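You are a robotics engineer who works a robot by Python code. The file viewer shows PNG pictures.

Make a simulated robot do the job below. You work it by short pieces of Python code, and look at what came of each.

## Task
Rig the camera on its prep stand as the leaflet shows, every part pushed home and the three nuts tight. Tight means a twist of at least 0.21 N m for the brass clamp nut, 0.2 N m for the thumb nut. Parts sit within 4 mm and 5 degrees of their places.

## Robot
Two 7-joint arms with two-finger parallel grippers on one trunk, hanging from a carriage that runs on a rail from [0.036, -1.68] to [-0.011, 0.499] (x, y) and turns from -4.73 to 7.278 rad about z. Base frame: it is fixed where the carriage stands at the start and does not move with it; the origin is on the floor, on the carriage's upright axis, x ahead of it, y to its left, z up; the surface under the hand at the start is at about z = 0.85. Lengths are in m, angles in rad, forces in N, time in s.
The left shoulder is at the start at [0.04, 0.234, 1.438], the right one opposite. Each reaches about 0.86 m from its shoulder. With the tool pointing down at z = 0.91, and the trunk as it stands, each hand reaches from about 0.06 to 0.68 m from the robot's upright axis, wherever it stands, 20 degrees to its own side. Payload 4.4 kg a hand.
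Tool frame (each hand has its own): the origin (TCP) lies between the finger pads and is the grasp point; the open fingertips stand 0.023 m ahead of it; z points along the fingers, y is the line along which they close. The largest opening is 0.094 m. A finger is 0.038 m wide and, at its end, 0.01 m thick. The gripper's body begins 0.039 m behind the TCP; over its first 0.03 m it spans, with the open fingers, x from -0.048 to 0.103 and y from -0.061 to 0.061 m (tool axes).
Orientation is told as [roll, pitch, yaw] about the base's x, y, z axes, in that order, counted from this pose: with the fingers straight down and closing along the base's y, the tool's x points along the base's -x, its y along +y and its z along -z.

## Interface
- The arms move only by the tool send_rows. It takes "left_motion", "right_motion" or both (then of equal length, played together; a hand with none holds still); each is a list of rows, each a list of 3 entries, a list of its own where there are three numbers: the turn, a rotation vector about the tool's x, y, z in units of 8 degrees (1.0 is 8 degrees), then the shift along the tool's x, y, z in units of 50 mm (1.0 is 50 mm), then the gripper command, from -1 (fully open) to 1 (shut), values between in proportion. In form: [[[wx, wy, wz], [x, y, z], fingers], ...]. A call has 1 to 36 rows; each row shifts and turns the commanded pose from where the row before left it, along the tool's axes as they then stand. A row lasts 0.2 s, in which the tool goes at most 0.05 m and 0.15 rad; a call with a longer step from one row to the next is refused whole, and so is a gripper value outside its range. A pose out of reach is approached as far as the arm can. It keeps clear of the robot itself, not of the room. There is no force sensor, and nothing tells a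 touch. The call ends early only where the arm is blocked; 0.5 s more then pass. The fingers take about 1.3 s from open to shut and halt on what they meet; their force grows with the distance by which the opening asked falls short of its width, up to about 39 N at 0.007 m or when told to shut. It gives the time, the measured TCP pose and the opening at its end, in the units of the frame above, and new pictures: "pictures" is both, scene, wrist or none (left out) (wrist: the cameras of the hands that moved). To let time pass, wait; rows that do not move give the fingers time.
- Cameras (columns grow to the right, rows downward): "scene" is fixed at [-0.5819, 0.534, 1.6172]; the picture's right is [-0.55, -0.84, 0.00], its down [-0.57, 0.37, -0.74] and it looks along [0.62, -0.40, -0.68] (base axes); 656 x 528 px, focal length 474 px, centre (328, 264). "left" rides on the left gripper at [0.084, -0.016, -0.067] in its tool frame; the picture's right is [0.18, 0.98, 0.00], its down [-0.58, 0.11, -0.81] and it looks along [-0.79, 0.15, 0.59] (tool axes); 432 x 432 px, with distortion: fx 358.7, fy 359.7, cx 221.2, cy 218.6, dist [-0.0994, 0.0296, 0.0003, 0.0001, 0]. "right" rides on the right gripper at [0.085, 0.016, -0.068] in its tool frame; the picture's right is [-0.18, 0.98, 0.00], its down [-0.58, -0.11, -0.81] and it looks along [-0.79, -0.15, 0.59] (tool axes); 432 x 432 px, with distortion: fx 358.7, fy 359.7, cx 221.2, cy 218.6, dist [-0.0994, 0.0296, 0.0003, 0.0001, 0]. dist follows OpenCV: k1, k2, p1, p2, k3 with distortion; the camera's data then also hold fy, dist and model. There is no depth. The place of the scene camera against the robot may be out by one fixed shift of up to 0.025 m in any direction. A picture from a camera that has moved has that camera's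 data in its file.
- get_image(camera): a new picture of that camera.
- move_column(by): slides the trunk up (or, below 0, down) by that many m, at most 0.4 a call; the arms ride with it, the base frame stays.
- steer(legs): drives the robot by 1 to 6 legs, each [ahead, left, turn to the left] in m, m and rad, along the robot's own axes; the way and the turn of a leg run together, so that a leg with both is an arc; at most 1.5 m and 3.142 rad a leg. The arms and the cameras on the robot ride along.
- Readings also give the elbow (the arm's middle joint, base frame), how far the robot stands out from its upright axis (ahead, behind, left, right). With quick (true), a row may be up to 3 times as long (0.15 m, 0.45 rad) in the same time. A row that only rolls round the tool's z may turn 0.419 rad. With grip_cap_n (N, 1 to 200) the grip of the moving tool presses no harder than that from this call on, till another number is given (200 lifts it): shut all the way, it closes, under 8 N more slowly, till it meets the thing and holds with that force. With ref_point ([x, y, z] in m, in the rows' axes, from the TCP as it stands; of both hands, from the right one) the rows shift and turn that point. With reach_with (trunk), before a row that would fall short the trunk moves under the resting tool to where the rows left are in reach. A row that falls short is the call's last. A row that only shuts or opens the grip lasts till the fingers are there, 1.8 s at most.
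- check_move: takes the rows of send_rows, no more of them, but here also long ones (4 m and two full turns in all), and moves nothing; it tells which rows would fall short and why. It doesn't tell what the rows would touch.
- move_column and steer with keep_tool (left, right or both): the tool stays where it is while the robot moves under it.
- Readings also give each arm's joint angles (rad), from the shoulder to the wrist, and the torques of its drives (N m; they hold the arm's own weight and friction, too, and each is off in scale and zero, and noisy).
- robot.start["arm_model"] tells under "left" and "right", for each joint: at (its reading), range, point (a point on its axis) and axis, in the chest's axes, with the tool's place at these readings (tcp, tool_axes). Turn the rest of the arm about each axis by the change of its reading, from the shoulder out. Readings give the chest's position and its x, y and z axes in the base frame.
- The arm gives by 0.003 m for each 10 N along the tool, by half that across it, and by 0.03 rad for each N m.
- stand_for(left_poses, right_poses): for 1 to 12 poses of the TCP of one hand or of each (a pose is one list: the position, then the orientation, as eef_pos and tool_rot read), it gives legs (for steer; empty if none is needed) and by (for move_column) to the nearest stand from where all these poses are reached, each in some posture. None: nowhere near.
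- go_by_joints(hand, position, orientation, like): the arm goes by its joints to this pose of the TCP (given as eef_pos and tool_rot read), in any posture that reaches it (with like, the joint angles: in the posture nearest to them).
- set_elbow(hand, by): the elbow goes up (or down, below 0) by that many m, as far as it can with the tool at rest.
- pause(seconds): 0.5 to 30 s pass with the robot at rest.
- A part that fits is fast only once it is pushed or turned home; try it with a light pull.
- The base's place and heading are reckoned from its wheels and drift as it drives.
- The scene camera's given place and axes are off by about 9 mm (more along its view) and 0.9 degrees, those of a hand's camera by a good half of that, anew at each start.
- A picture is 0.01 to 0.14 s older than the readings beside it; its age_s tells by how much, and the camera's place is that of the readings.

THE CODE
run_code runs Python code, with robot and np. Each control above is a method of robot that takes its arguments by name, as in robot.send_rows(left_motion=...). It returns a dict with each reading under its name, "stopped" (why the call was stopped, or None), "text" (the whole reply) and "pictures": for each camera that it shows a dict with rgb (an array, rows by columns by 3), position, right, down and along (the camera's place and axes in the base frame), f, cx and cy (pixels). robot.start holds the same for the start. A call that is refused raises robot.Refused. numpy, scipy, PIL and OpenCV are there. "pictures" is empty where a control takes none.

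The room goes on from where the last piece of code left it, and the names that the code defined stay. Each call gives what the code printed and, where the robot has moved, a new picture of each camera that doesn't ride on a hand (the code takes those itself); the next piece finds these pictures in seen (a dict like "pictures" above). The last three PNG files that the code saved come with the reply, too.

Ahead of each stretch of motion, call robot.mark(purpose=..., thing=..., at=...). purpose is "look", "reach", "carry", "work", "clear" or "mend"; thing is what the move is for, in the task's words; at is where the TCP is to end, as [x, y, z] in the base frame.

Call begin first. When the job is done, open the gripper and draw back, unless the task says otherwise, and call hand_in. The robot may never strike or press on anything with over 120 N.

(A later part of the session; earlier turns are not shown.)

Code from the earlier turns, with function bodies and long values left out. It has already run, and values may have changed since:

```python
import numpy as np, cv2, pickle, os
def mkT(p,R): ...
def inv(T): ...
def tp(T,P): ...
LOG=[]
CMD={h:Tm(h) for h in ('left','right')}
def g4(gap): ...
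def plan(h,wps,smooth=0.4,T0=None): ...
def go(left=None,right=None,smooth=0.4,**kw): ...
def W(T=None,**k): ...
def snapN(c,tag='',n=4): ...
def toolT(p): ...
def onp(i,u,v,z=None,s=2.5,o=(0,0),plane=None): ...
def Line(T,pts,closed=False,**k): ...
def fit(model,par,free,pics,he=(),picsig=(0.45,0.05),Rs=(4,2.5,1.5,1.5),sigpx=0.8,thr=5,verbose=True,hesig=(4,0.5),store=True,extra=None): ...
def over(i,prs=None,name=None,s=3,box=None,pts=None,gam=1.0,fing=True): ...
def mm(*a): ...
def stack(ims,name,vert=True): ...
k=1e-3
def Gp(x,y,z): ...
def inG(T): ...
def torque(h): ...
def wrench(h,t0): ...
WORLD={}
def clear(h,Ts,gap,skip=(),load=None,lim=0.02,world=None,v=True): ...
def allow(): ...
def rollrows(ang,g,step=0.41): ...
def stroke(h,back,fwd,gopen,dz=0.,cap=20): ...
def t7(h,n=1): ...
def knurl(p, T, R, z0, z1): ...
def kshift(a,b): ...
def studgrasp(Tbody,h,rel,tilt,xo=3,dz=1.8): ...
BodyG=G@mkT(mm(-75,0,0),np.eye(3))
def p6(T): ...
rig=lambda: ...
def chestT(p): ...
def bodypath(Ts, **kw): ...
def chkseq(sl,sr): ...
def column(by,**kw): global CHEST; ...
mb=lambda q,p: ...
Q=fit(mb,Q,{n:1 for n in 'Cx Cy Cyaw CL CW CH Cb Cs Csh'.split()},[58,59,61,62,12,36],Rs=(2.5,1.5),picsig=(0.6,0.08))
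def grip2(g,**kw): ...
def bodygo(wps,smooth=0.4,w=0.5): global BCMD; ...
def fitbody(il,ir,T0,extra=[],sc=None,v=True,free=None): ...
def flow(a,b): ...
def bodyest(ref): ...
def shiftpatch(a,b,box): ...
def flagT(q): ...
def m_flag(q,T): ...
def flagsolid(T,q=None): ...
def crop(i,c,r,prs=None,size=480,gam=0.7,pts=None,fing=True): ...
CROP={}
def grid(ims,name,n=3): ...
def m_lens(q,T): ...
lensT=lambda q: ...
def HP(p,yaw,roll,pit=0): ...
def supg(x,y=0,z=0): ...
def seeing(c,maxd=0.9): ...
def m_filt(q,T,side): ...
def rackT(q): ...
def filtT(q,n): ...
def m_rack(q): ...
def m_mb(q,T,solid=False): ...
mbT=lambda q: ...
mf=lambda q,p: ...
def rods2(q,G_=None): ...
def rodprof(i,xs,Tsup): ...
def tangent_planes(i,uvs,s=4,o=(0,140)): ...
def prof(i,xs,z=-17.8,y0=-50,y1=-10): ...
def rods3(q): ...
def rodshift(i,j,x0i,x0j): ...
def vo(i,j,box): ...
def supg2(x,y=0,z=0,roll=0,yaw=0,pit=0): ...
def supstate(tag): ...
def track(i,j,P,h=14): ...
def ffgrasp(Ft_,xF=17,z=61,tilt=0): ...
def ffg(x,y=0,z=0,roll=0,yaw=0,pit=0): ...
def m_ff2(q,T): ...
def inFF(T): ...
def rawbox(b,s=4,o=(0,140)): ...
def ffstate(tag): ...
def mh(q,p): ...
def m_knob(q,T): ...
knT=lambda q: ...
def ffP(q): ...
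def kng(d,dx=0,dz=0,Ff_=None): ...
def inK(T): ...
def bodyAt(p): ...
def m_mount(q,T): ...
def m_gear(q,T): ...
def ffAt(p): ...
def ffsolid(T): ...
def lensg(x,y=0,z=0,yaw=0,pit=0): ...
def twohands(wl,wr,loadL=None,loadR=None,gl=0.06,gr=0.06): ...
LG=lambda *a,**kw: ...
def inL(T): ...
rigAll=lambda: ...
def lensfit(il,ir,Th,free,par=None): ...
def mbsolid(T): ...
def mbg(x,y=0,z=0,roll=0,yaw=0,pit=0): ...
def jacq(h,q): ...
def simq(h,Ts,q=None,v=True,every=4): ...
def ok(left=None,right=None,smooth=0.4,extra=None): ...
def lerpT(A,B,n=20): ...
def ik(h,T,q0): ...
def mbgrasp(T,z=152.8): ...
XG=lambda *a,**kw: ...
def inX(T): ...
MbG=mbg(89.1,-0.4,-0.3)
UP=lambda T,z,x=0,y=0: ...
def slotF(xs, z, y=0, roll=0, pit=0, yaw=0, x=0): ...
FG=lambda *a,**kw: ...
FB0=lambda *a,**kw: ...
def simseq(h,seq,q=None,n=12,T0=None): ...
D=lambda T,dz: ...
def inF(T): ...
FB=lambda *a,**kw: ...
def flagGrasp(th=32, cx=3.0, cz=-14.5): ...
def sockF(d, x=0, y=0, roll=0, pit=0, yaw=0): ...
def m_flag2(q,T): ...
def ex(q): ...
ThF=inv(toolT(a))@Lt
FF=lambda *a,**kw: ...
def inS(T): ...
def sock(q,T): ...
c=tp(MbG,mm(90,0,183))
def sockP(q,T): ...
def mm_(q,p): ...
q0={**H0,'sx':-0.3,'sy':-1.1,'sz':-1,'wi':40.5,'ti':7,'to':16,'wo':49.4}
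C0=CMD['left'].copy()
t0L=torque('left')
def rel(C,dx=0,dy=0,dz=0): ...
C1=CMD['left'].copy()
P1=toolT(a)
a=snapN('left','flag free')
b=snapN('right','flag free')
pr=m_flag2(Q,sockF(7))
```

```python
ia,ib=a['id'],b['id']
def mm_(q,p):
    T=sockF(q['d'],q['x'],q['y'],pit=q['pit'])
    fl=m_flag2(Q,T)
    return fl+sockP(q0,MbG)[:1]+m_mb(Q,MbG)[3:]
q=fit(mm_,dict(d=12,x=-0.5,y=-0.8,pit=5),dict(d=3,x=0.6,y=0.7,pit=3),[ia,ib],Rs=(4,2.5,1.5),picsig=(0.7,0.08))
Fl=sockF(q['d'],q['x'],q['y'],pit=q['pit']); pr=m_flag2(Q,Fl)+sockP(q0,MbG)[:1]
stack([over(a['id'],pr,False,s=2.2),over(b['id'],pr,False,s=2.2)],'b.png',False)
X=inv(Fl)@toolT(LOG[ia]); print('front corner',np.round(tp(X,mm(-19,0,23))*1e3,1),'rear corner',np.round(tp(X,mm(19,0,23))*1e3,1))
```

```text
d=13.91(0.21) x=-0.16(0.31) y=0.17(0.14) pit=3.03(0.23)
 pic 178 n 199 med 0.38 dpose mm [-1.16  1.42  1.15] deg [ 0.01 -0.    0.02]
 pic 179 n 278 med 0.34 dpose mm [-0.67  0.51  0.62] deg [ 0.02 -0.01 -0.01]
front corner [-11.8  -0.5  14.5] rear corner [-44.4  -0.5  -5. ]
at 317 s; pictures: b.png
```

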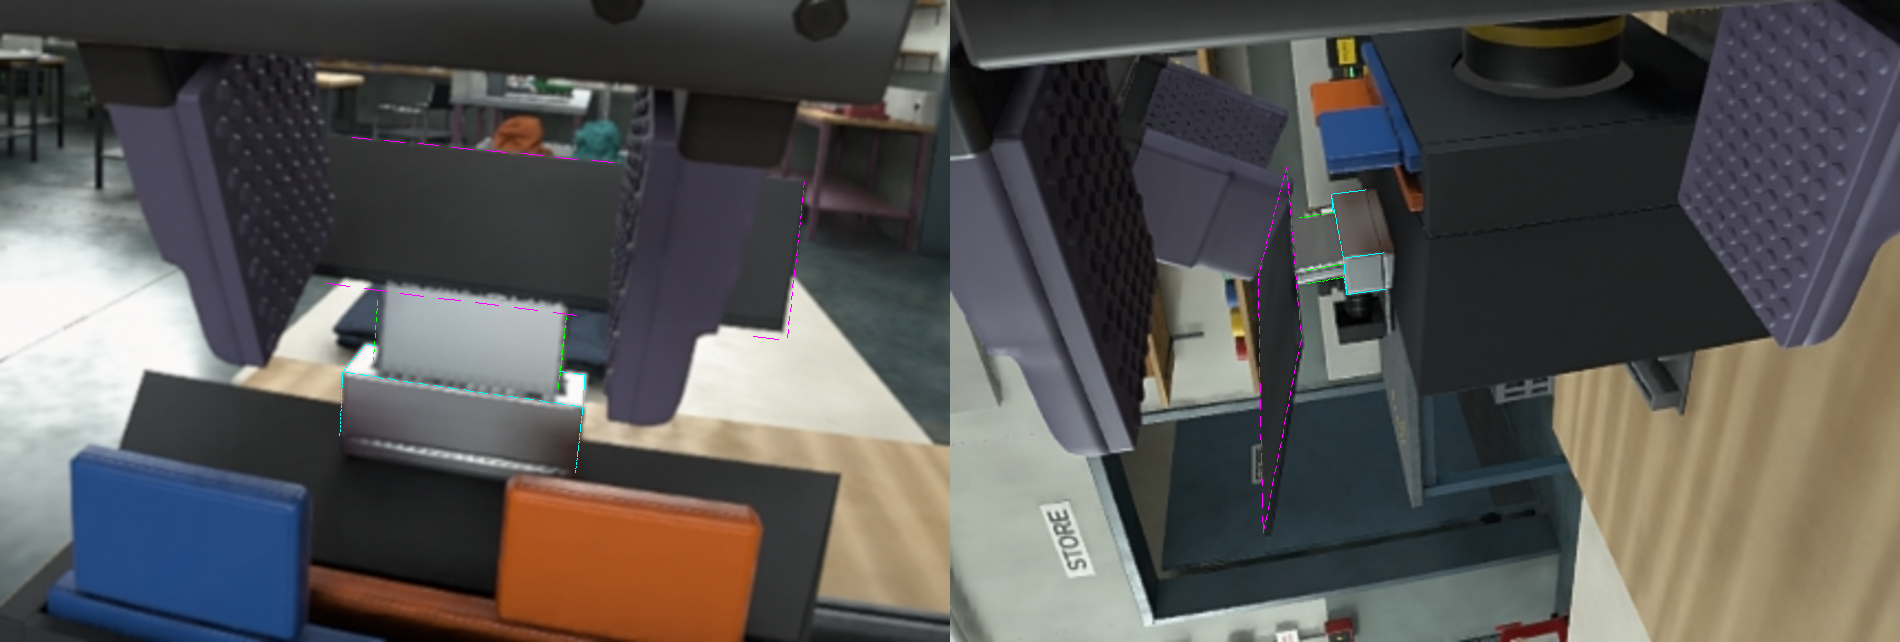

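```python
Pn=toolT(LOG[ia]); Cn=CMD['left'].copy()
cur=tp(inv(MbG)@Pn,mm(9,0,23))*1e3; print(np.round(cur,1))
def at(x,z): return rel(Cn,x-cur[0],-cur[1]*0.5,z-cur[2])
robot.mark(purpose='work',thing='flag',at=list(at(89,195)[:3,3]))
wl=[W(at(66,207),v=0.08),W(at(89,208),v=0.08),W(at(88,200),v=0.03),W(at(86.5,193),v=0.02)]
o=ok(wl); print(o)
WORLD['flag']=flagsolid(sockF(9,pit=7)@mkT(mm(0,0,1.5),np.eye(3)))
for T,g in plan('left',wl,0.2): print(np.round(tp(inv(MbG)@T@inv(Cn)@Pn,mm(9,0,23))*1e3,1),clear('left',[T@inv(Cn)@Pn],0.053,lim=0.03,v=False)[:1])
```

```text
[ 55.8  -0.3 197.8]
(True, 'every row is in reach')
[ 60.9  -0.2 202.4] [(12.2, 'tip-', 'flag')]
[ 74.4  -0.2 207.4] [(10.2, 'tip-', 'flag')]
[ 86.6  -0.2 207.3] [(4.4, 'tip-', 'flag')]
[ 88.4  -0.2 203.1] [(0.4, 'tip+', 'flag')]
[ 87.7  -0.2 198.7] [(-1.2, 'tip+', 'flag')]
[ 86.9  -0.2 194.8] [(-1.2, 'tip+', 'flag')]
[ 86.5  -0.2 193. ] [(-1.2, 'tip-', 'flag')]
at 317 s; pictures: scene
```

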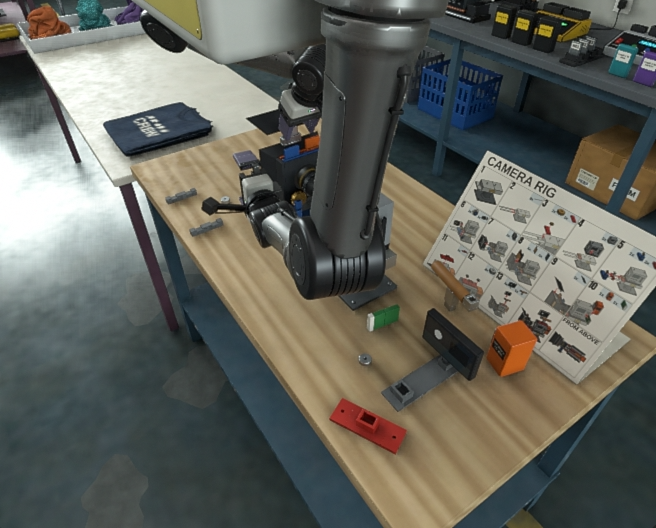

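```python
t0L=torque('left')
r=go(wl,smooth=0.2)
a=snapN('left','flag press'); b=snapN('right','flag press')
print(np.round(tp(inv(MbG)@toolT(a),mm(9,0,23))*1e3,1),wrench('left',t0L))
pr=m_flag2(Q,sockF(15))[:1]+sockP(q0,MbG)[:1]
stack([over(a['id'],pr,False,s=2.2),over(b['id'],pr,False,s=2.2)],'b.png',False)
```

```text
left pos [0.3217 0.0339 1.1497] err mm [-2.3  0.9  4.4] deg [-0.12 -0.15 -0.1 ] gap 0.053 q [-0.    0.88 -0.87  2.13  0.26 -1.83  2.57]
[ 85.9  -1.2 194.2] [ 3.69  1.33 -8.08 -0.31  0.75 -0.16]
at 318 s; pictures: scene, b.png
```

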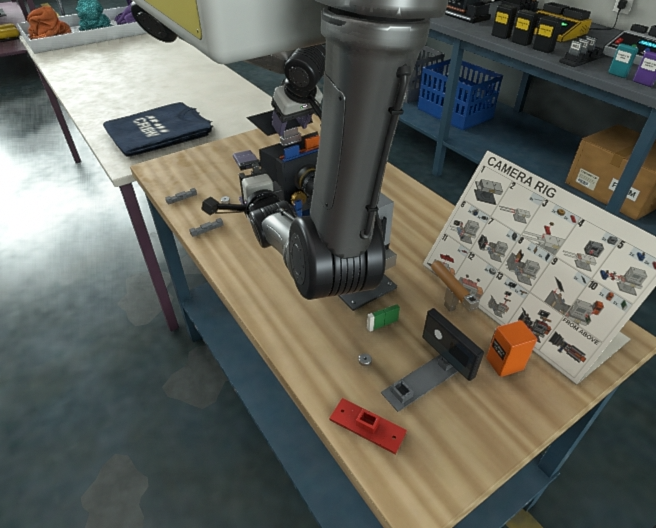

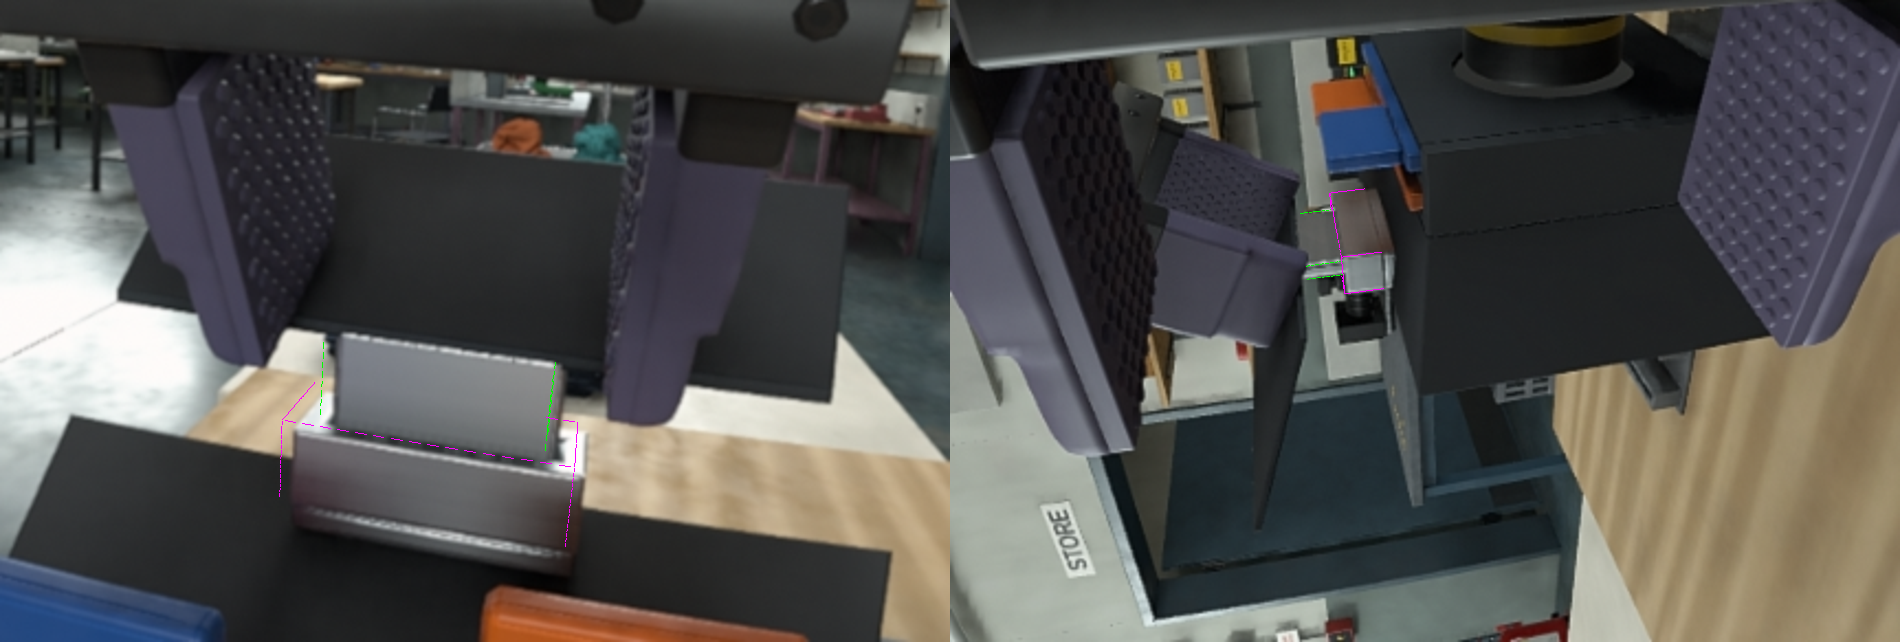

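```python
ia=a['id']
def mm_(q,p): return sockP(q0,MbG@mkT(mm(0,0,0),np.eye(3)))[:1]+m_mb(Q,MbG)[3:]
LOG[ia].pop('dT',None)
def mm_(q,p): return sockP(q0,MbG@mkT(mm(q['sx'],q['sy'],q['sz']),np.eye(3)))[:1]
q=fit(mm_,dict(sx=0,sy=-1.8,sz=-1.8),dict(sx=1,sy=2,sz=2),[ia],Rs=(2.5,1.5,1.2),picsig=(0.01,0.001),store=False)
S=MbG@mkT(mm(q['sx'],q['sy'],q['sz']),np.eye(3))
pr=sockP(q0,S)[:1]+[Line(S,[mm(86.9,-22,178.6+z),mm(86.9,-12,178.6+z)]) for z in (0,5,10,15,20)]+[Line(S,[mm(82.1,-10,178.6-z),mm(82.1,0,178.6-z)]) for z in (5,10,15,20)]
T=toolT(LOG[170])@ThF
pr2=[Line(T,[mm(-2.9,0,-Q['LL']+z),mm(-2.9,10,-Q['LL']+z)]) for z in (0,5,10,15,20,25,30)]
grid([crop(ia,c,0.035,pr,size=900),crop(170,c+[0,0,0.015],0.035,pr2,size=900)],'a.png',2)
```

```text
sx=0.23(0.47) sy=-1.81(0.14) sz=-2.38(0.28)
 pic 180 n 67 med 0.31 dpose mm [-0.  0.  0.] deg [-0.  0.  0.]
at 318 s; pictures: a.png
```

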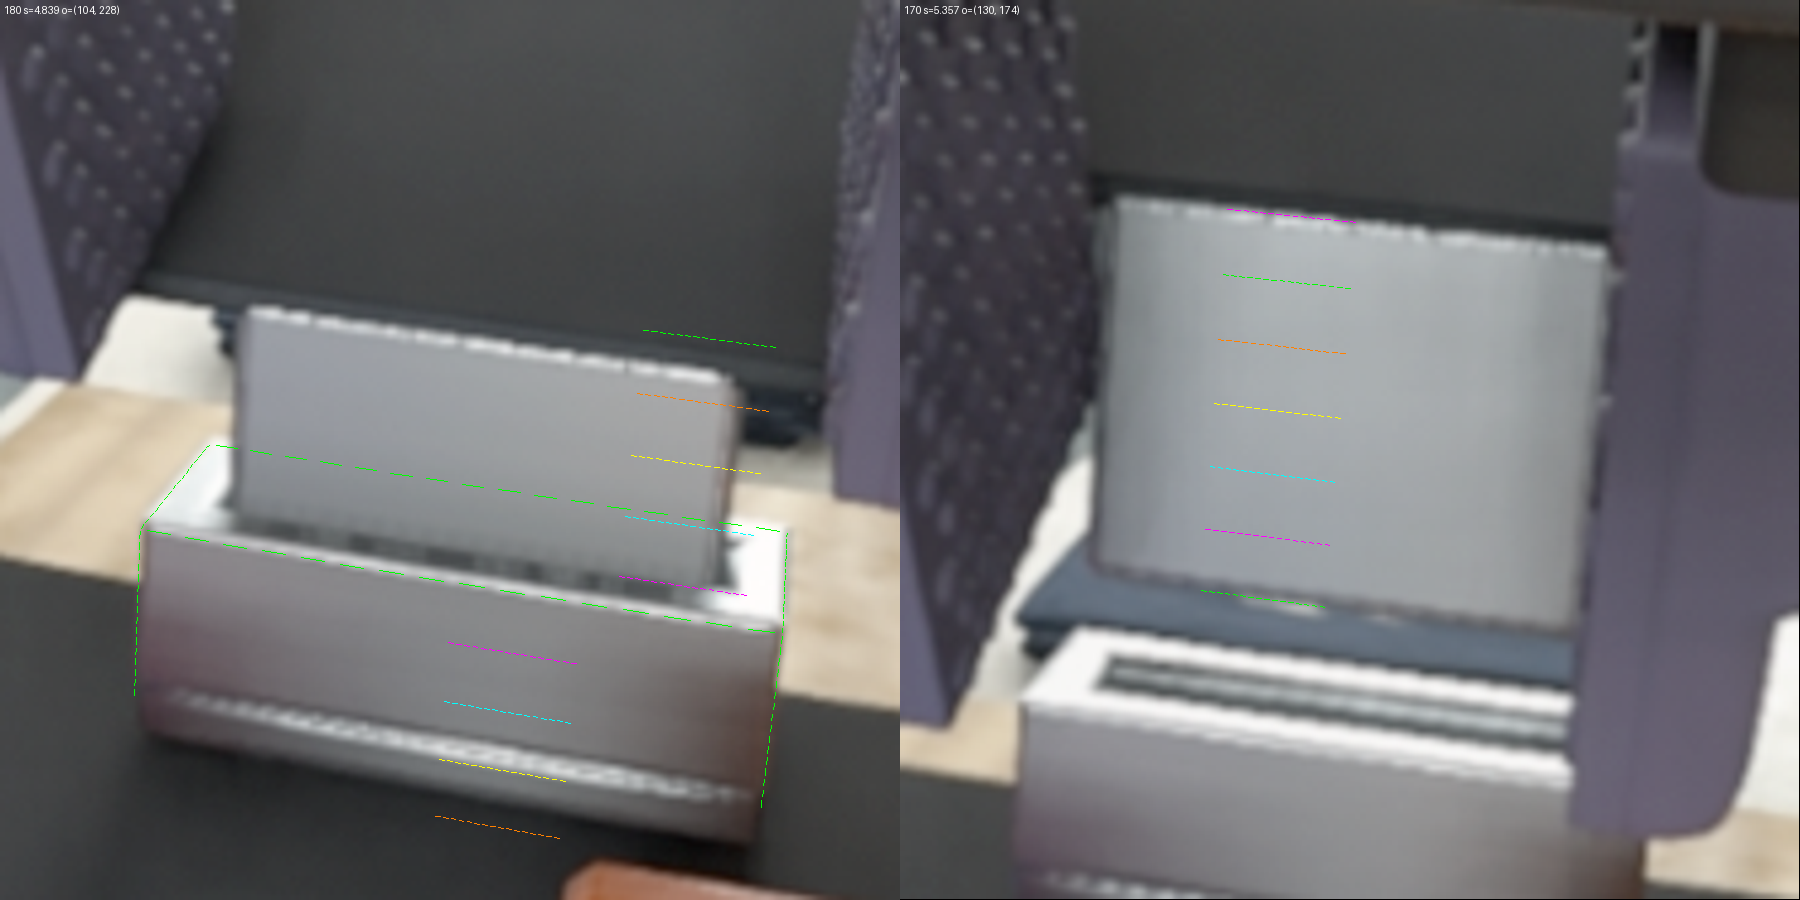

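```python
r=go([W(at(84.5,189.5),v=0.015)],smooth=0.2)
a=snapN('left','flag press2'); b=snapN('right','flag press2'); ia=a['id']
print(np.round(tp(inv(MbG)@toolT(a),mm(9,0,23))*1e3,1),wrench('left',t0L))
q=fit(mm_,dict(sx=0,sy=-1.8,sz=-2),dict(sx=1,sy=2,sz=2),[ia],Rs=(3.5,2.5,1.5,1.2),picsig=(0.01,0.001),store=False)
S=MbG@mkT(mm(q['sx'],q['sy'],q['sz']),np.eye(3))
pr=sockP(q0,S)[:1]+[Line(S,[mm(86.9,-22,178.6+z),mm(86.9,-12,178.6+z)]) for z in (0,5,10,15,20)]+[Line(S,[mm(82.1,-10,178.6-z),mm(82.1,0,178.6-z)]) for z in (5,10,15,20)]
grid([crop(ia,c,0.035,pr,size=900),crop(b['id'],tp(MbG,mm(70,20,175)),0.06,m_mb(Q,MbG),size=900)],'a.png',2)
```

```text
left pos [0.3201 0.0353 1.15  ] err mm [-1.9  2.3  8.2] deg [-0.16 -0.44 -0.07] gap 0.053 q [-0.    0.87 -0.87  2.13  0.26 -1.84  2.57]
[ 84.7  -0.5 194.2] [  0.25  -1.76 -18.41  -0.01   0.48  -0.05]
sx=0.07(0.47) sy=-0.99(0.14) sz=-2.09(0.27)
 pic 182 n 66 med 0.36 dpose mm [-0. -0.  0.] deg [-0.  0.  0.]
at 319 s; pictures: scene, a.png
```

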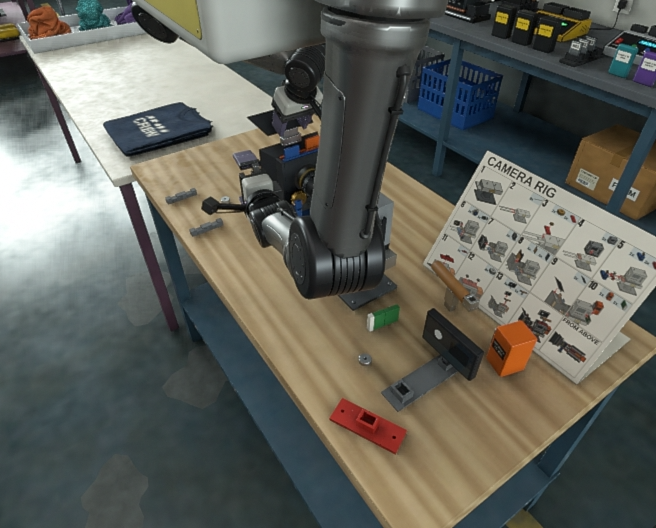

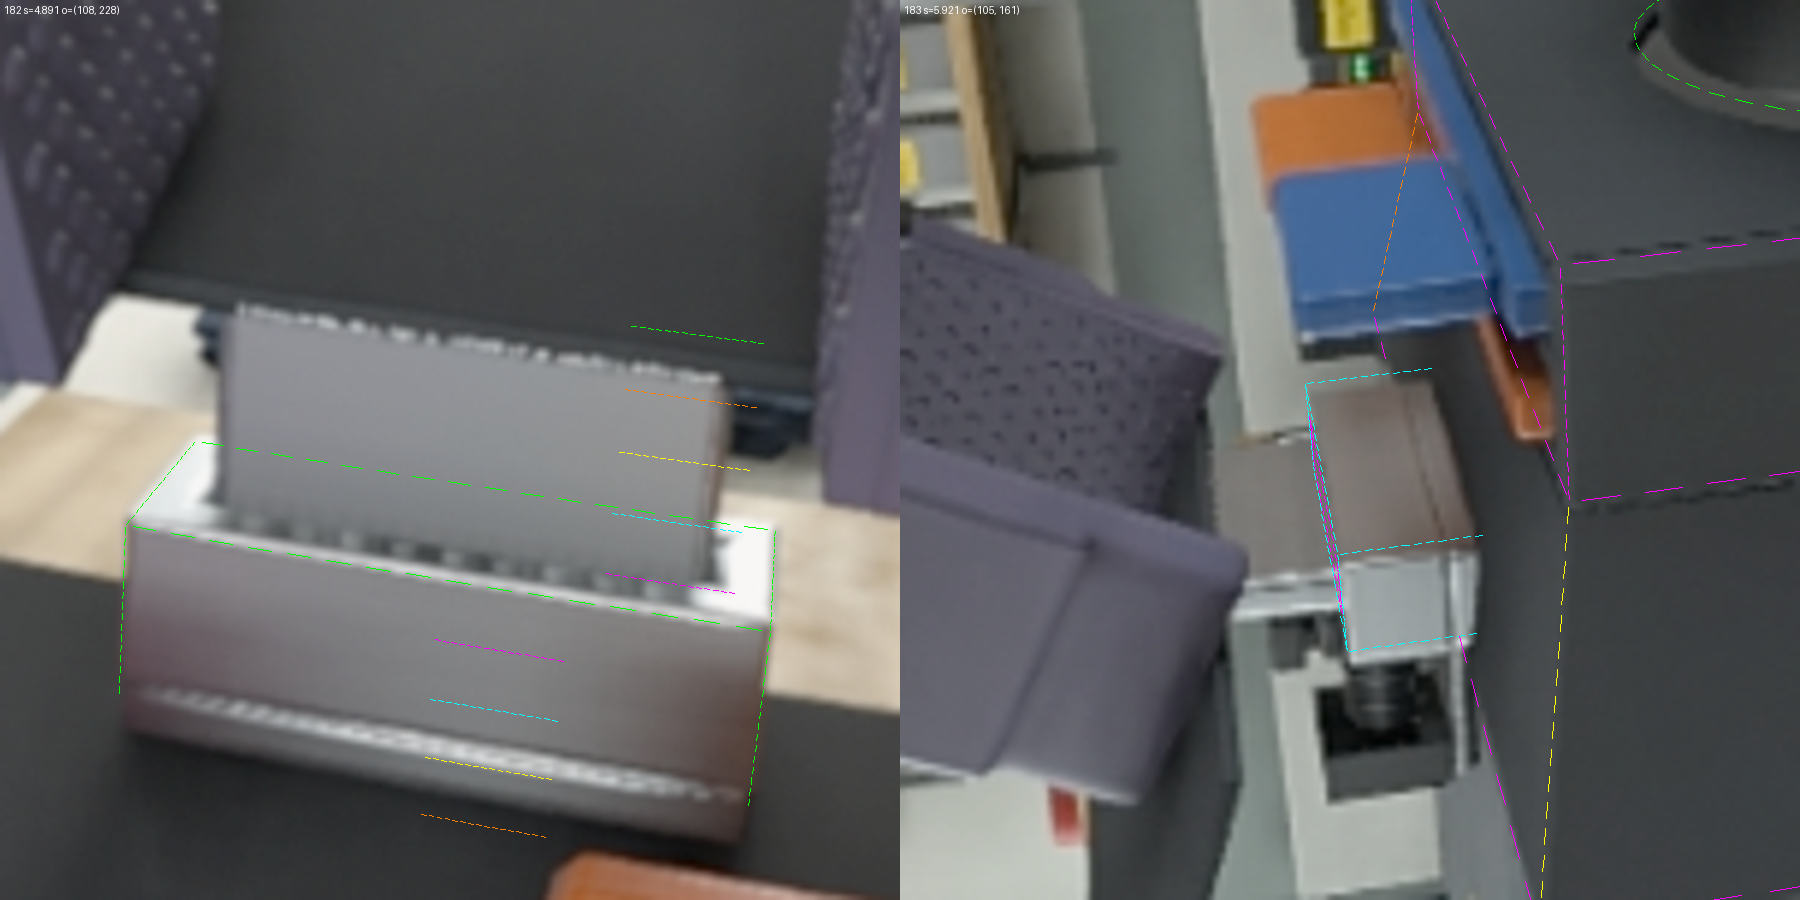

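```python
FlG=sockF(12.8); WORLD['flag']=flagsolid(FlG@mkT(mm(0,0,1.5),np.eye(3)))
print(inG(BodyG))
print({n:round(Q[n],1) for n in Q if n[0] in 'B'})
print([(p['id'],p['cam'][0],p.get('tag')) for p in LOG[40:133]])
print('battery',seeing(np.array([-0.30,-0.08,0.9]),0.9))
print('card',seeing(np.array([-0.09,0.06,0.87]),0.9))
print('rails',seeing(Gp(-150,0,60),0.9))
```

```text
(array([-75.,  -0.,   0.]), array([ 0.,  0., -0.]))
{'Bx': 270.7, 'By': 79.4, 'Byaw': 77.3}
[(40, 'l', 'nutstage'), (41, 'r', 'nutstage'), (42, 'l', 'nuton'), (43, 'l', 'nuton2'), (44, 'r', 'nuton2'), (45, 'l', 'nutturn1'), (46, 'r', 'nutturn1'), (47, 'l', 'nutturn2'), (48, 'l', 'nutturn'), (49, 'l', 'nutturn'), (50, 'l', 'nutturn'), (51, 'l', 'nutturn'), (52, 'l', 'k0'), (53, 'l', 'k1'), (54, 'l', 'k2'), (55, 'l', 'k3'), (56, 'l', 'predrive'), (57, 'r', 'predrive'), (58, 'l', 'postdrive'), (59, 'r', 'postdrive'), (60, 's', 'clearview'), (61, 'l', 'bodypre'), (62, 'r', 'bodypre'), (63, 'l', 'bodygrip'), (64, 'r', 'bodygrip'), (65, 'l', 'bodylift'), (66, 'r', 'bodylift'), (67, 'l', 'bodylift2'), (68, 'r', 'bodylift2'), (69, 'l', 'bodystage'), (70, 'r', 'bodystage'), (71, 's', 'bodystage'), (72, 'l', 'bodyhome'), (73, 'r', 'bodyhome'), (74, 's', 'bodyhome'), (75, 'l', 'bodypull'), (76, 'r', 'bodypull'), (77, 's', 'bodypull'), (78, 's', 'bodypress'), (79, 's', 'bodypull2'), (80, 's', 'bodyrel'), (81, 's', 's'), (82, 'l', 'suppre'), (83, 'r', 'lenspre'), (84, 's', 'suppre'), (85, 'l', 'supgrip'), (86, 'l', 'supstage'), (87, 'l', 'supon'), (88, 's', 'supon'), (89, 'l', 'supon2'), (90, 'l', 'supw1'), (91, 'l', 'supw2'), (92, 'l', 'supmid'), (93, 'l', 'supend'), (94, 'l', 'ffpre'), (95, 'l', 'ffgrip'), (96, 'l', 'ffstage'), (97, 's', 'ffstage'), (98, 'l', 'ffon'), (99, 'l', 'ffnear'), (100, 'l', 'ffhome'),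 (101, 'l', 'ffrel'), (102, 'l', 'knobpre'), (103, 'l', 'knobgrip'), (104, 'l', 'knobstage'), (105, 'l', 'knobstage2'), (106, 'l', 'knobon'), (107, 'l', 'knobhome'), (108, 'l', 'knobpull'), (109, 'l', 'knobrel'), (110, 'r', 'lensgrip'), (111, 'r', 'lenshold'), (112, 'l', 'lenspre'), (113, 'r', 'lensboth'), (114, 'l', 'lensboth'), (115, 'r', 'lensrel'), (116, 'l', 'lensrel'), (117, 'r', 'lensstage'), (118, 'l', 'lensstage'), (119, 'r', 'lensmouth'), (120, 'l', 'lensmouth'), (121, 'r', 'lensin'), (122, 'l', 'lensin'), (123, 'r', 'lenshome'), (124, 'l', 'lenshome'), (125, 'r', 'lenspull'), (126, 'l', 'lenspull'), (127, 'r', 'lensdone'), (128, 'l', 'mbfar'), (129, 'l', 'mbpre'), (130, 'r', 'obsrods'), (131, 'l', 'mbgrip'), (132, 'r', 'mbgrip')]
battery [(58, 0.68), (61, 0.59), (65, 0.58), (67, 0.58), (69, 0.61), (72, 0.6), (75, 0.6), (83, 0.48)]
card [(5, 0.51), (56, 0.51), (58, 0.57), (61, 0.52), (63, 0.5), (65, 0.51), (67, 0.51), (69, 0.44), (72, 0.42), (75, 0.42), (83, 0.31), (110, 0.26)]
rails [(27, 0.15), (30, 0.15), (32, 0.15), (34, 0.15), (36, 0.21), (41, 0.21), (44, 0.21), (46, 0.21), (56, 0.36), (57, 0.21), (58, 0.42), (59, 0.21), (69, 0.28), (72, 0.27), (75, 0.27), (104, 0.39), (105, 0.38), (106, 0.38), (107, 0.38), (108, 0.38), (109, 0.38)]
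at 319 s; pictures: none, as the robot has not moved
```

```python
grid([over(i,None,False,s=2.1,gam=0.7,fing=False) for i in (83,64,70,10)],'a.png',2)
I=over(81,None,False,s=5,box=(300,240,560,470),gam=0.7); I.save('b.png')
```

```text
at 319 s; pictures: a.png, b.png
```

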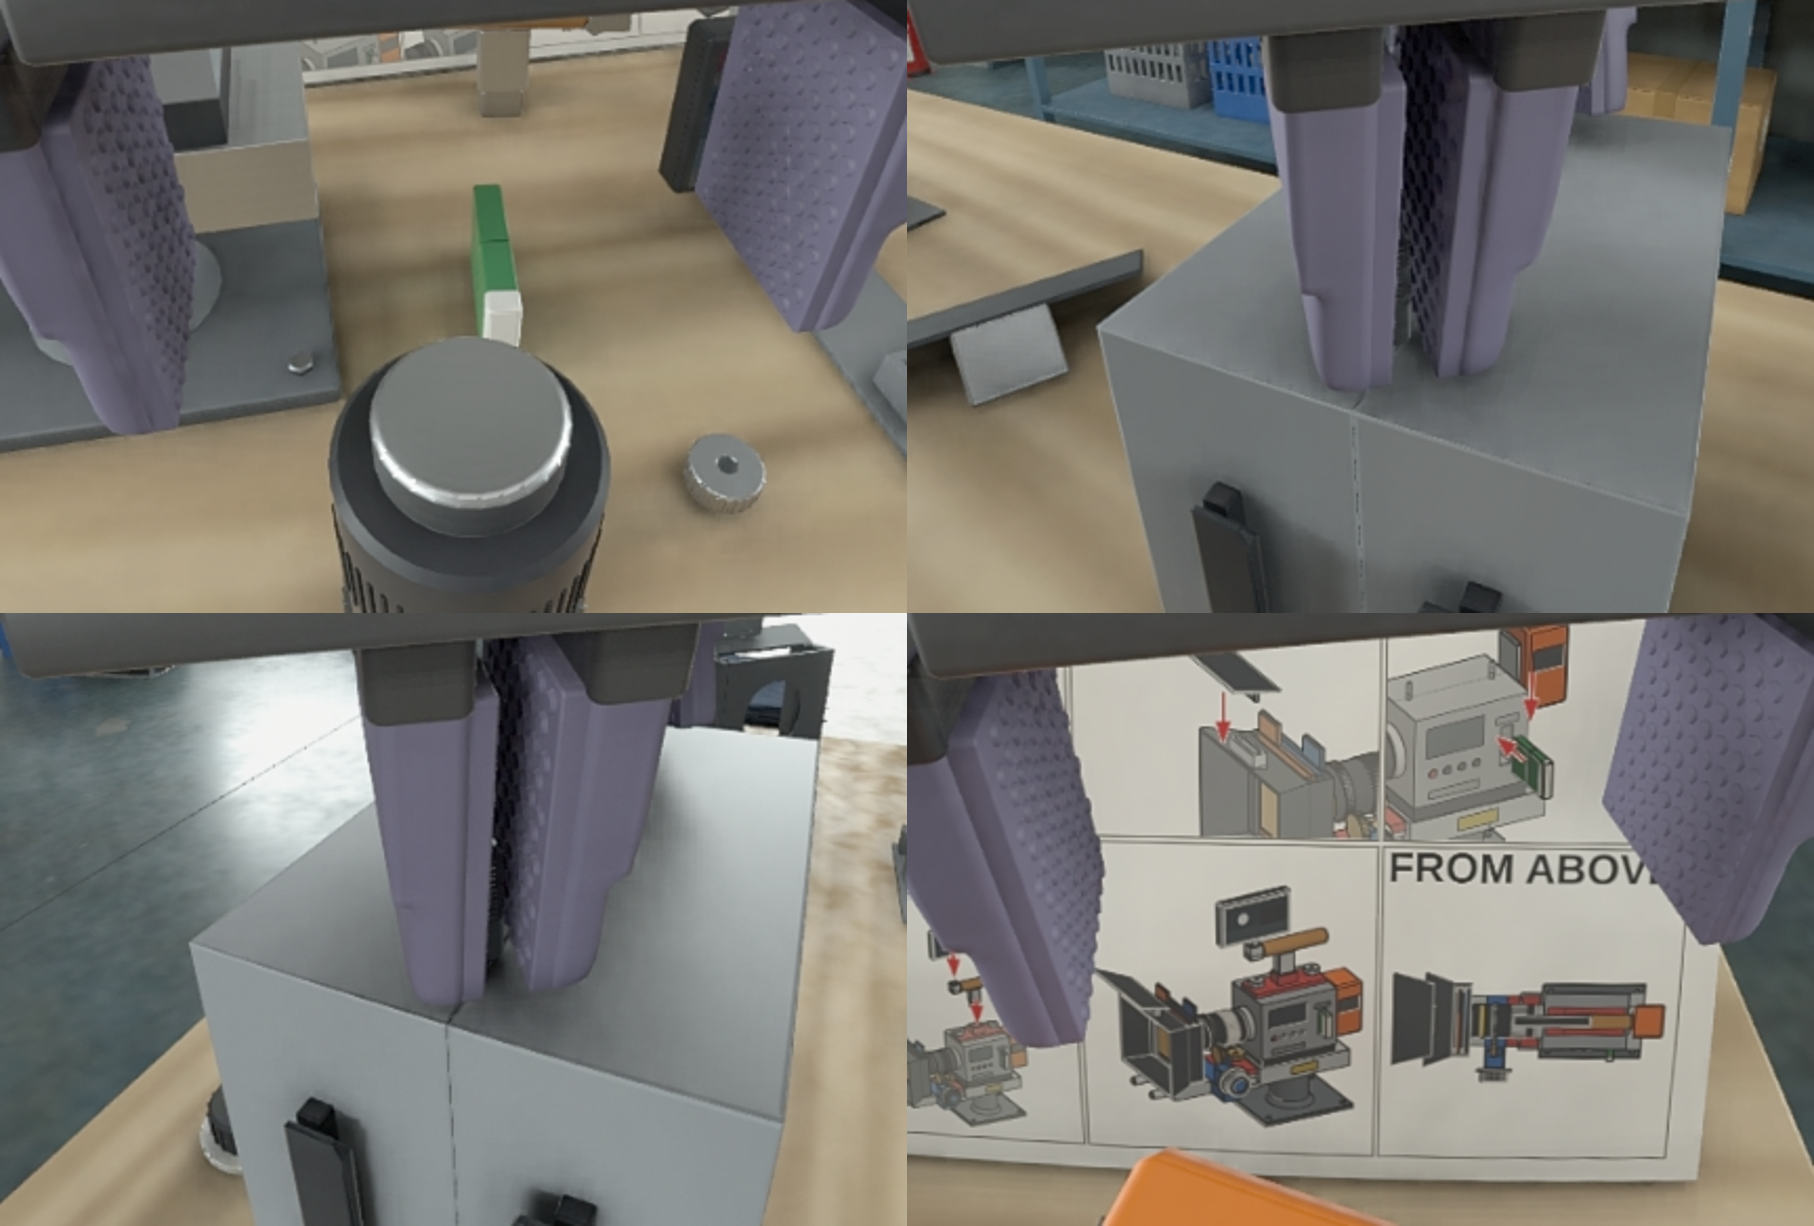

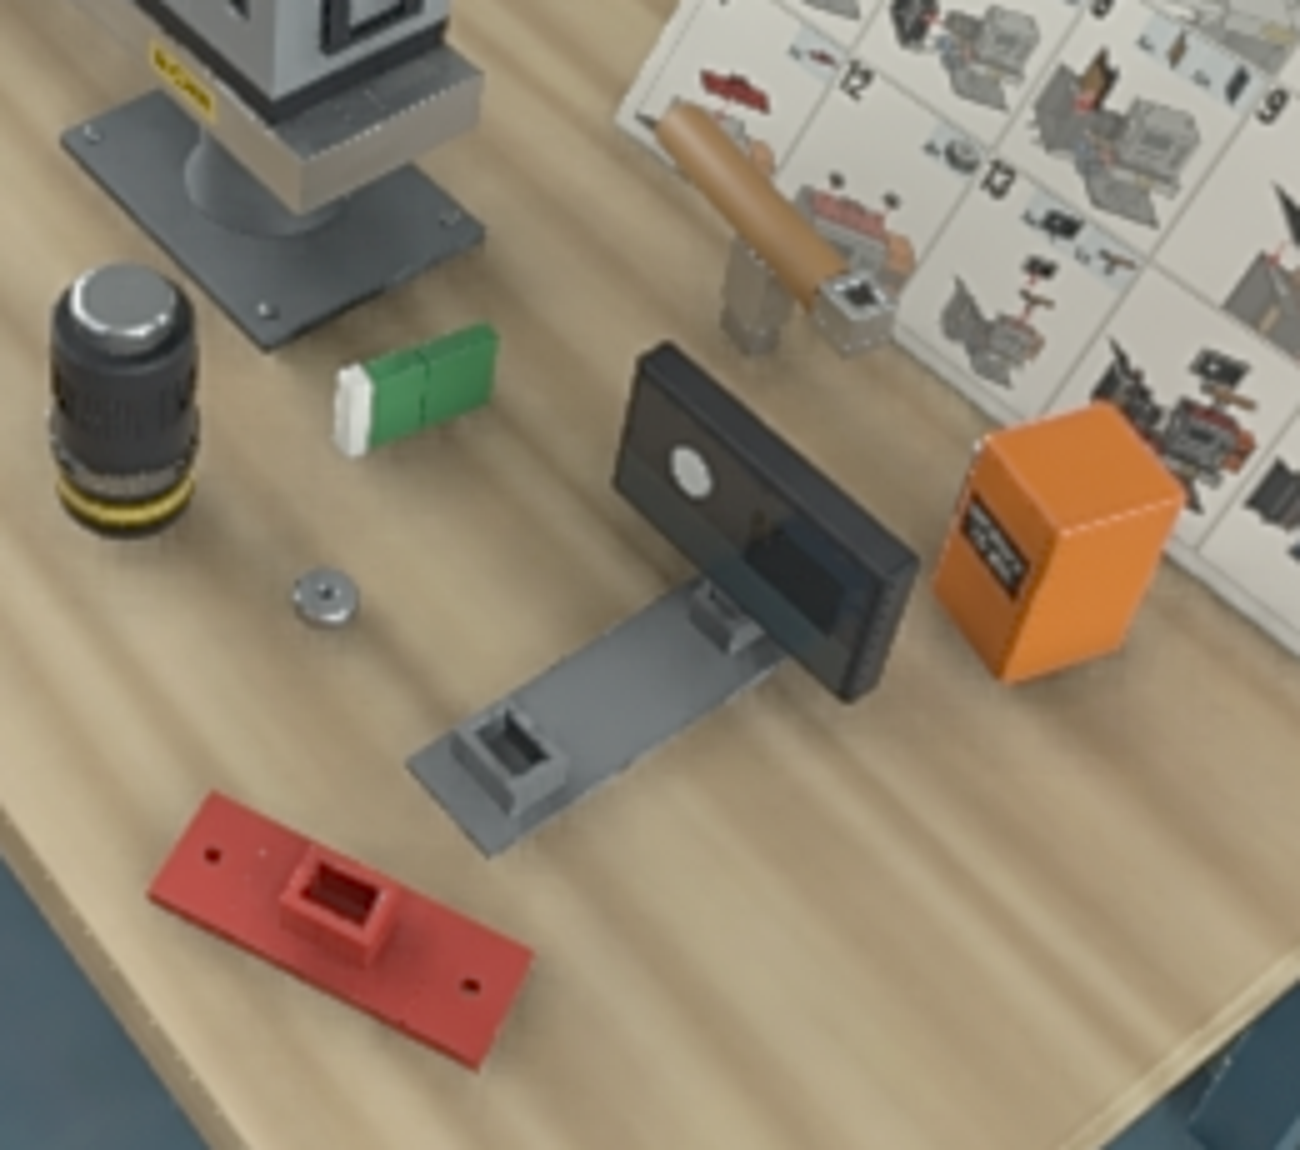

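```python
cb=np.array([-0.30,-0.08,0.9])
ims=[crop(i,cb,0.09,None,size=480,gam=0.7,fing=False) for i in (58,61,65,69,72,75,81,0)]
grid(ims,'a.png',4)
grid([over(i,None,False,s=2.1,gam=0.7,fing=False) for i in (2,4,6,110)],'b.png',2)
```

```text
at 319 s; pictures: a.png, b.png
```

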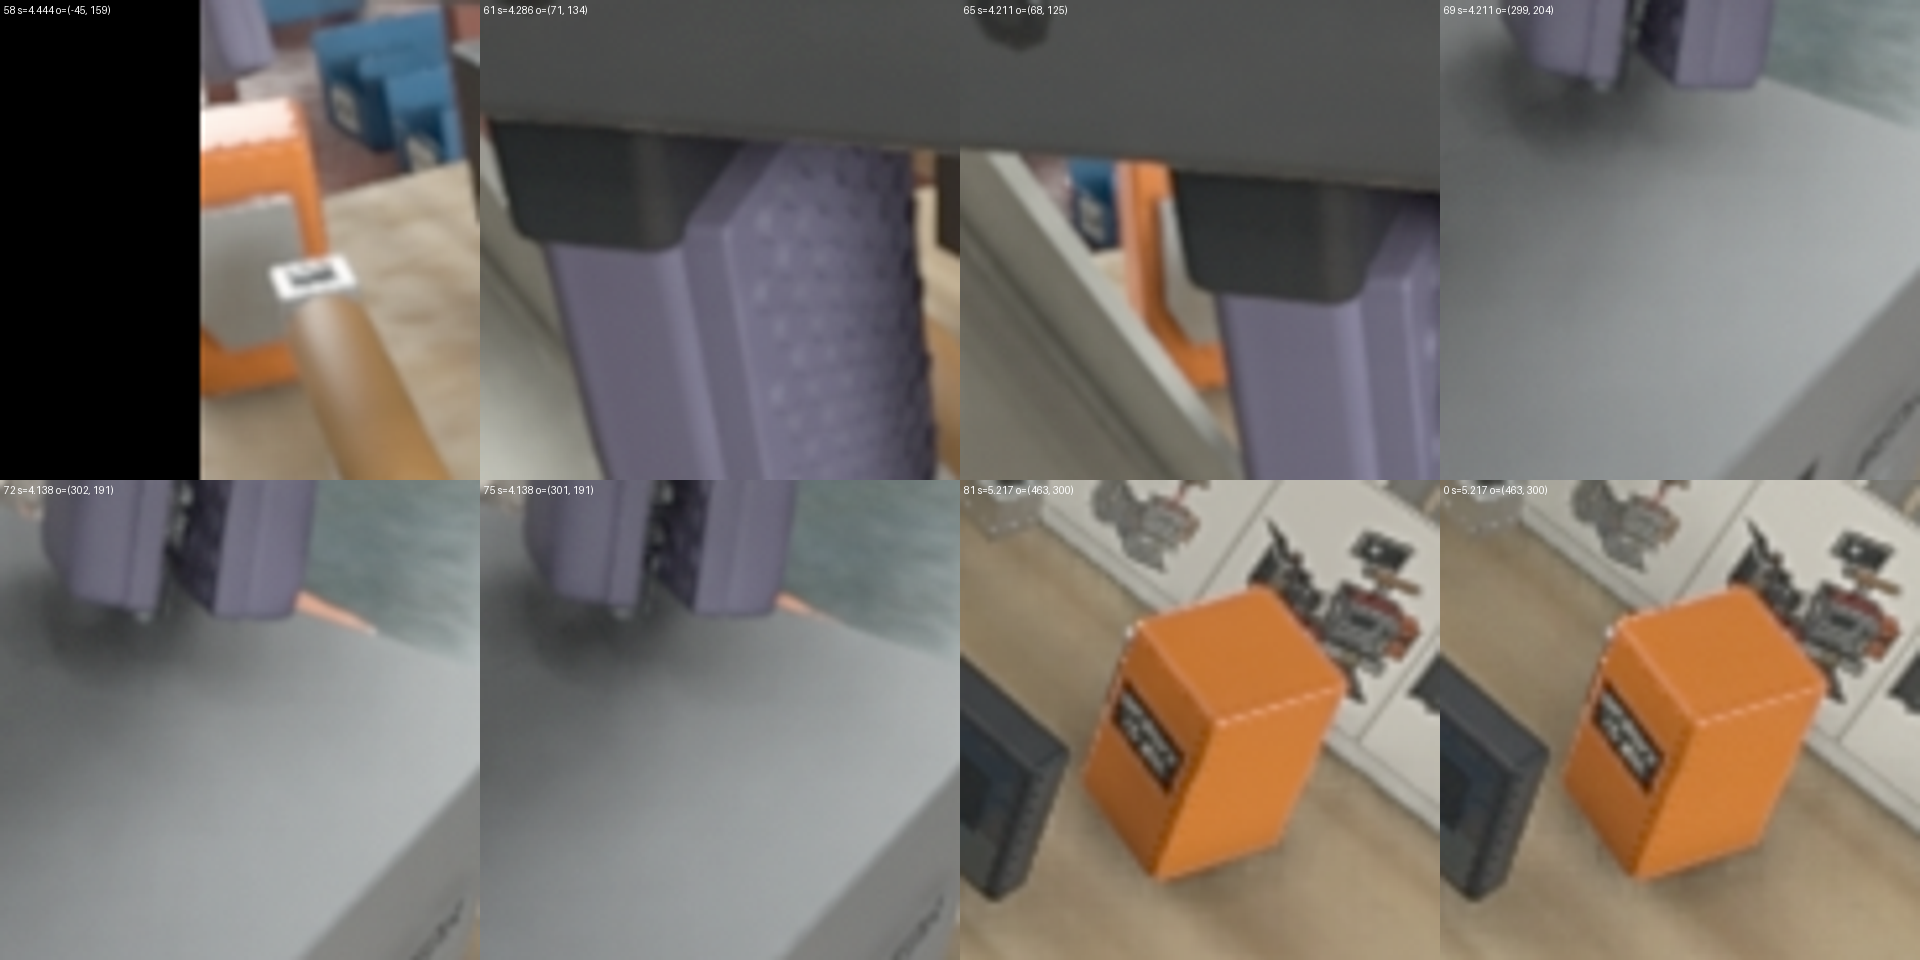

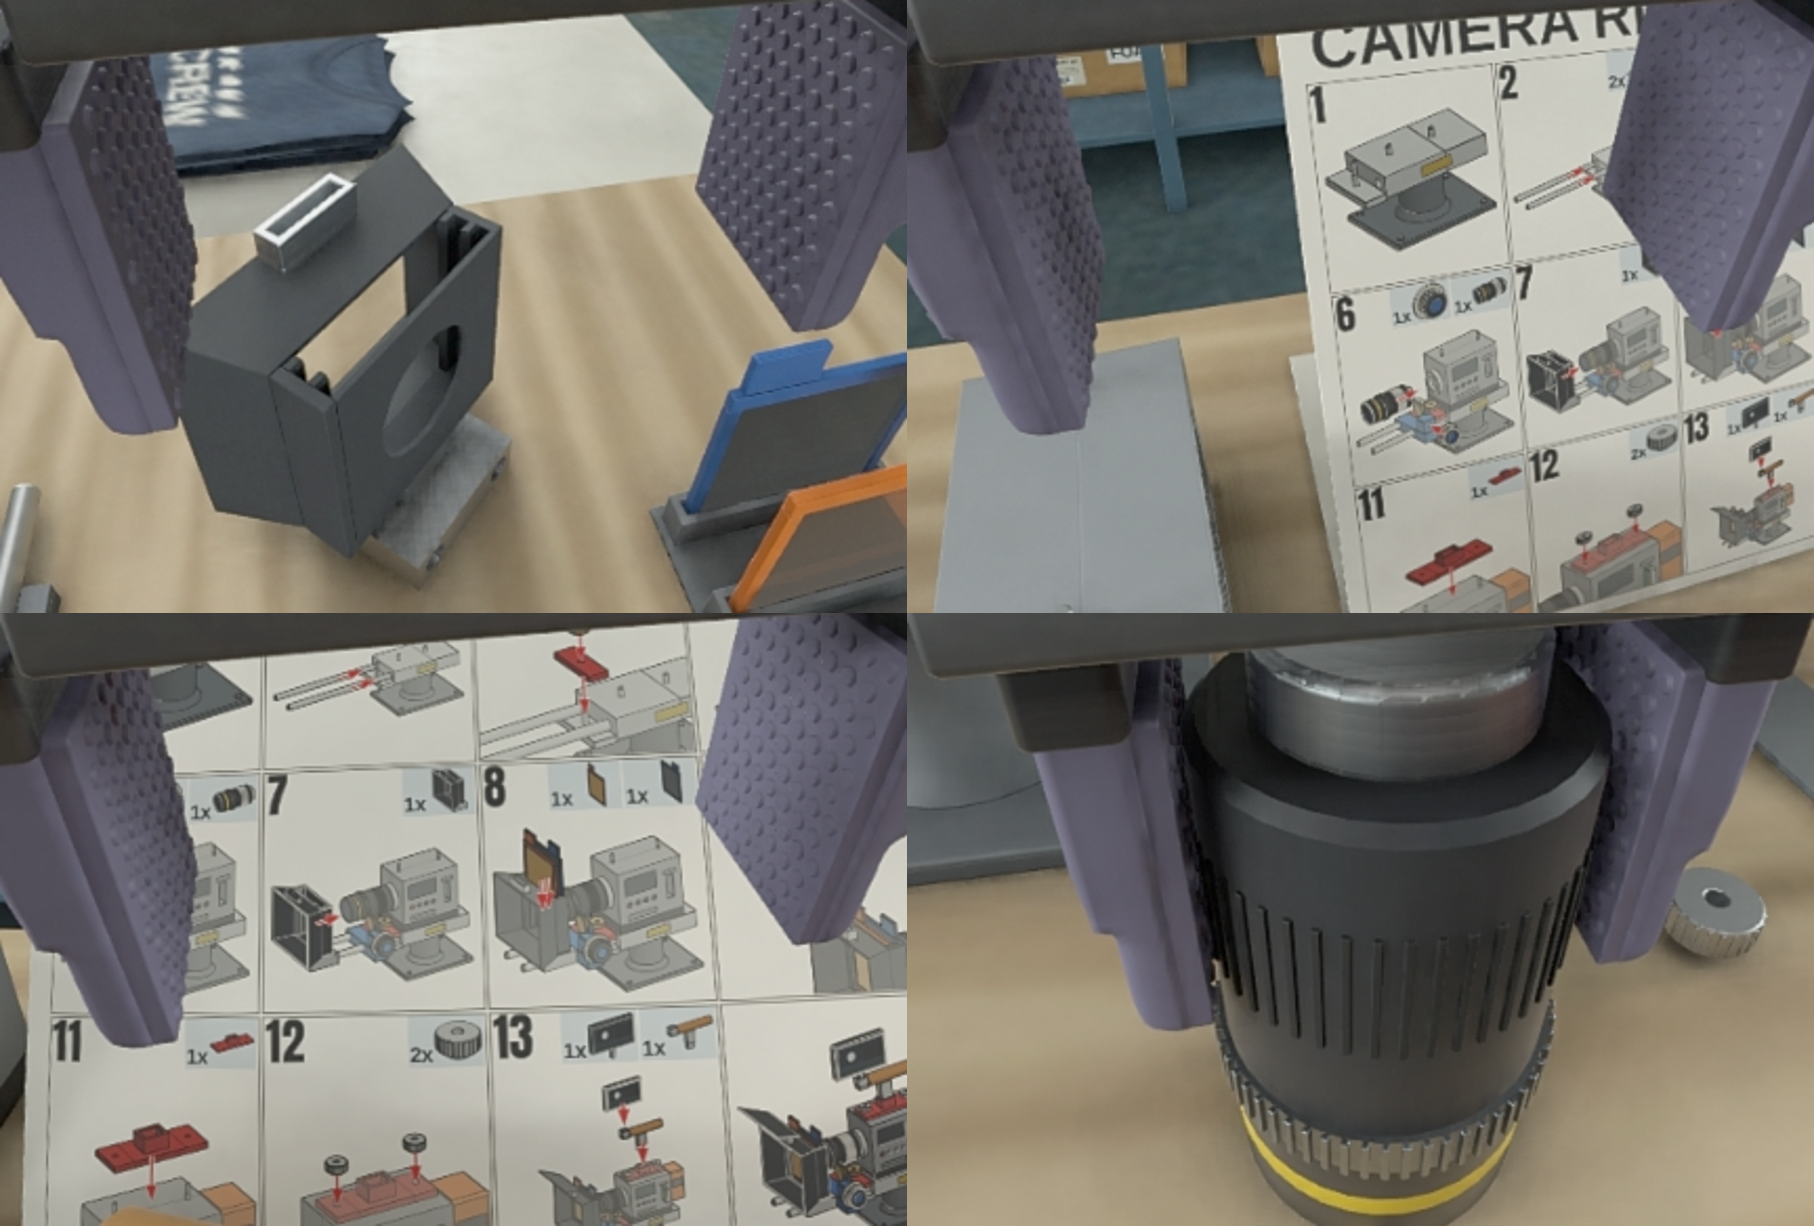

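```python
TZ=Q['tz']*k
def cp(i,u,v,z): 
    s,o=CROP[i]; return onp(i,u,v,z=z,s=s,o=o)
crop(81,cb,0.09,None,size=480)
B=[cp(81,*uv,TZ) for uv in [(1085-960,785-480),(1157-960,882-480),(1282-960,842-480)]]
print(np.round(B,4))
for z in (0.935,0.94,0.945): print(z,np.round([cp(81,*uv,z) for uv in [(1135-960,622-480),(1215-960,722-480),(1345-960,683-480),(1265-960,587-480)]],4)[:,:2].tolist())
ims=[crop(i,tp(toolT(LOG[i]),mm(25,0,60)),0.05,None,size=640,gam=0.55,fing=False) for i in (62,64,70)]
grid(ims,'a.png',3)
I=over(81,None,False,s=9,box=(320,160,420,290),gam=0.7); I.save('b.png')
```

```text
[[-0.2747 -0.0601  0.8498]
 [-0.3206 -0.0492  0.8498]
 [-0.334  -0.1027  0.8498]]
0.935 [[-0.2677, -0.067], [-0.3152, -0.0554], [-0.3286, -0.1081], [-0.2823, -0.1204]]
0.94 [[-0.2701, -0.0627], [-0.3172, -0.0512], [-0.3305, -0.1036], [-0.2845, -0.1158]]
0.945 [[-0.2724, -0.0585], [-0.3192, -0.0471], [-0.3324, -0.0991], [-0.2867, -0.1112]]
at 319 s; pictures: a.png, b.png
```

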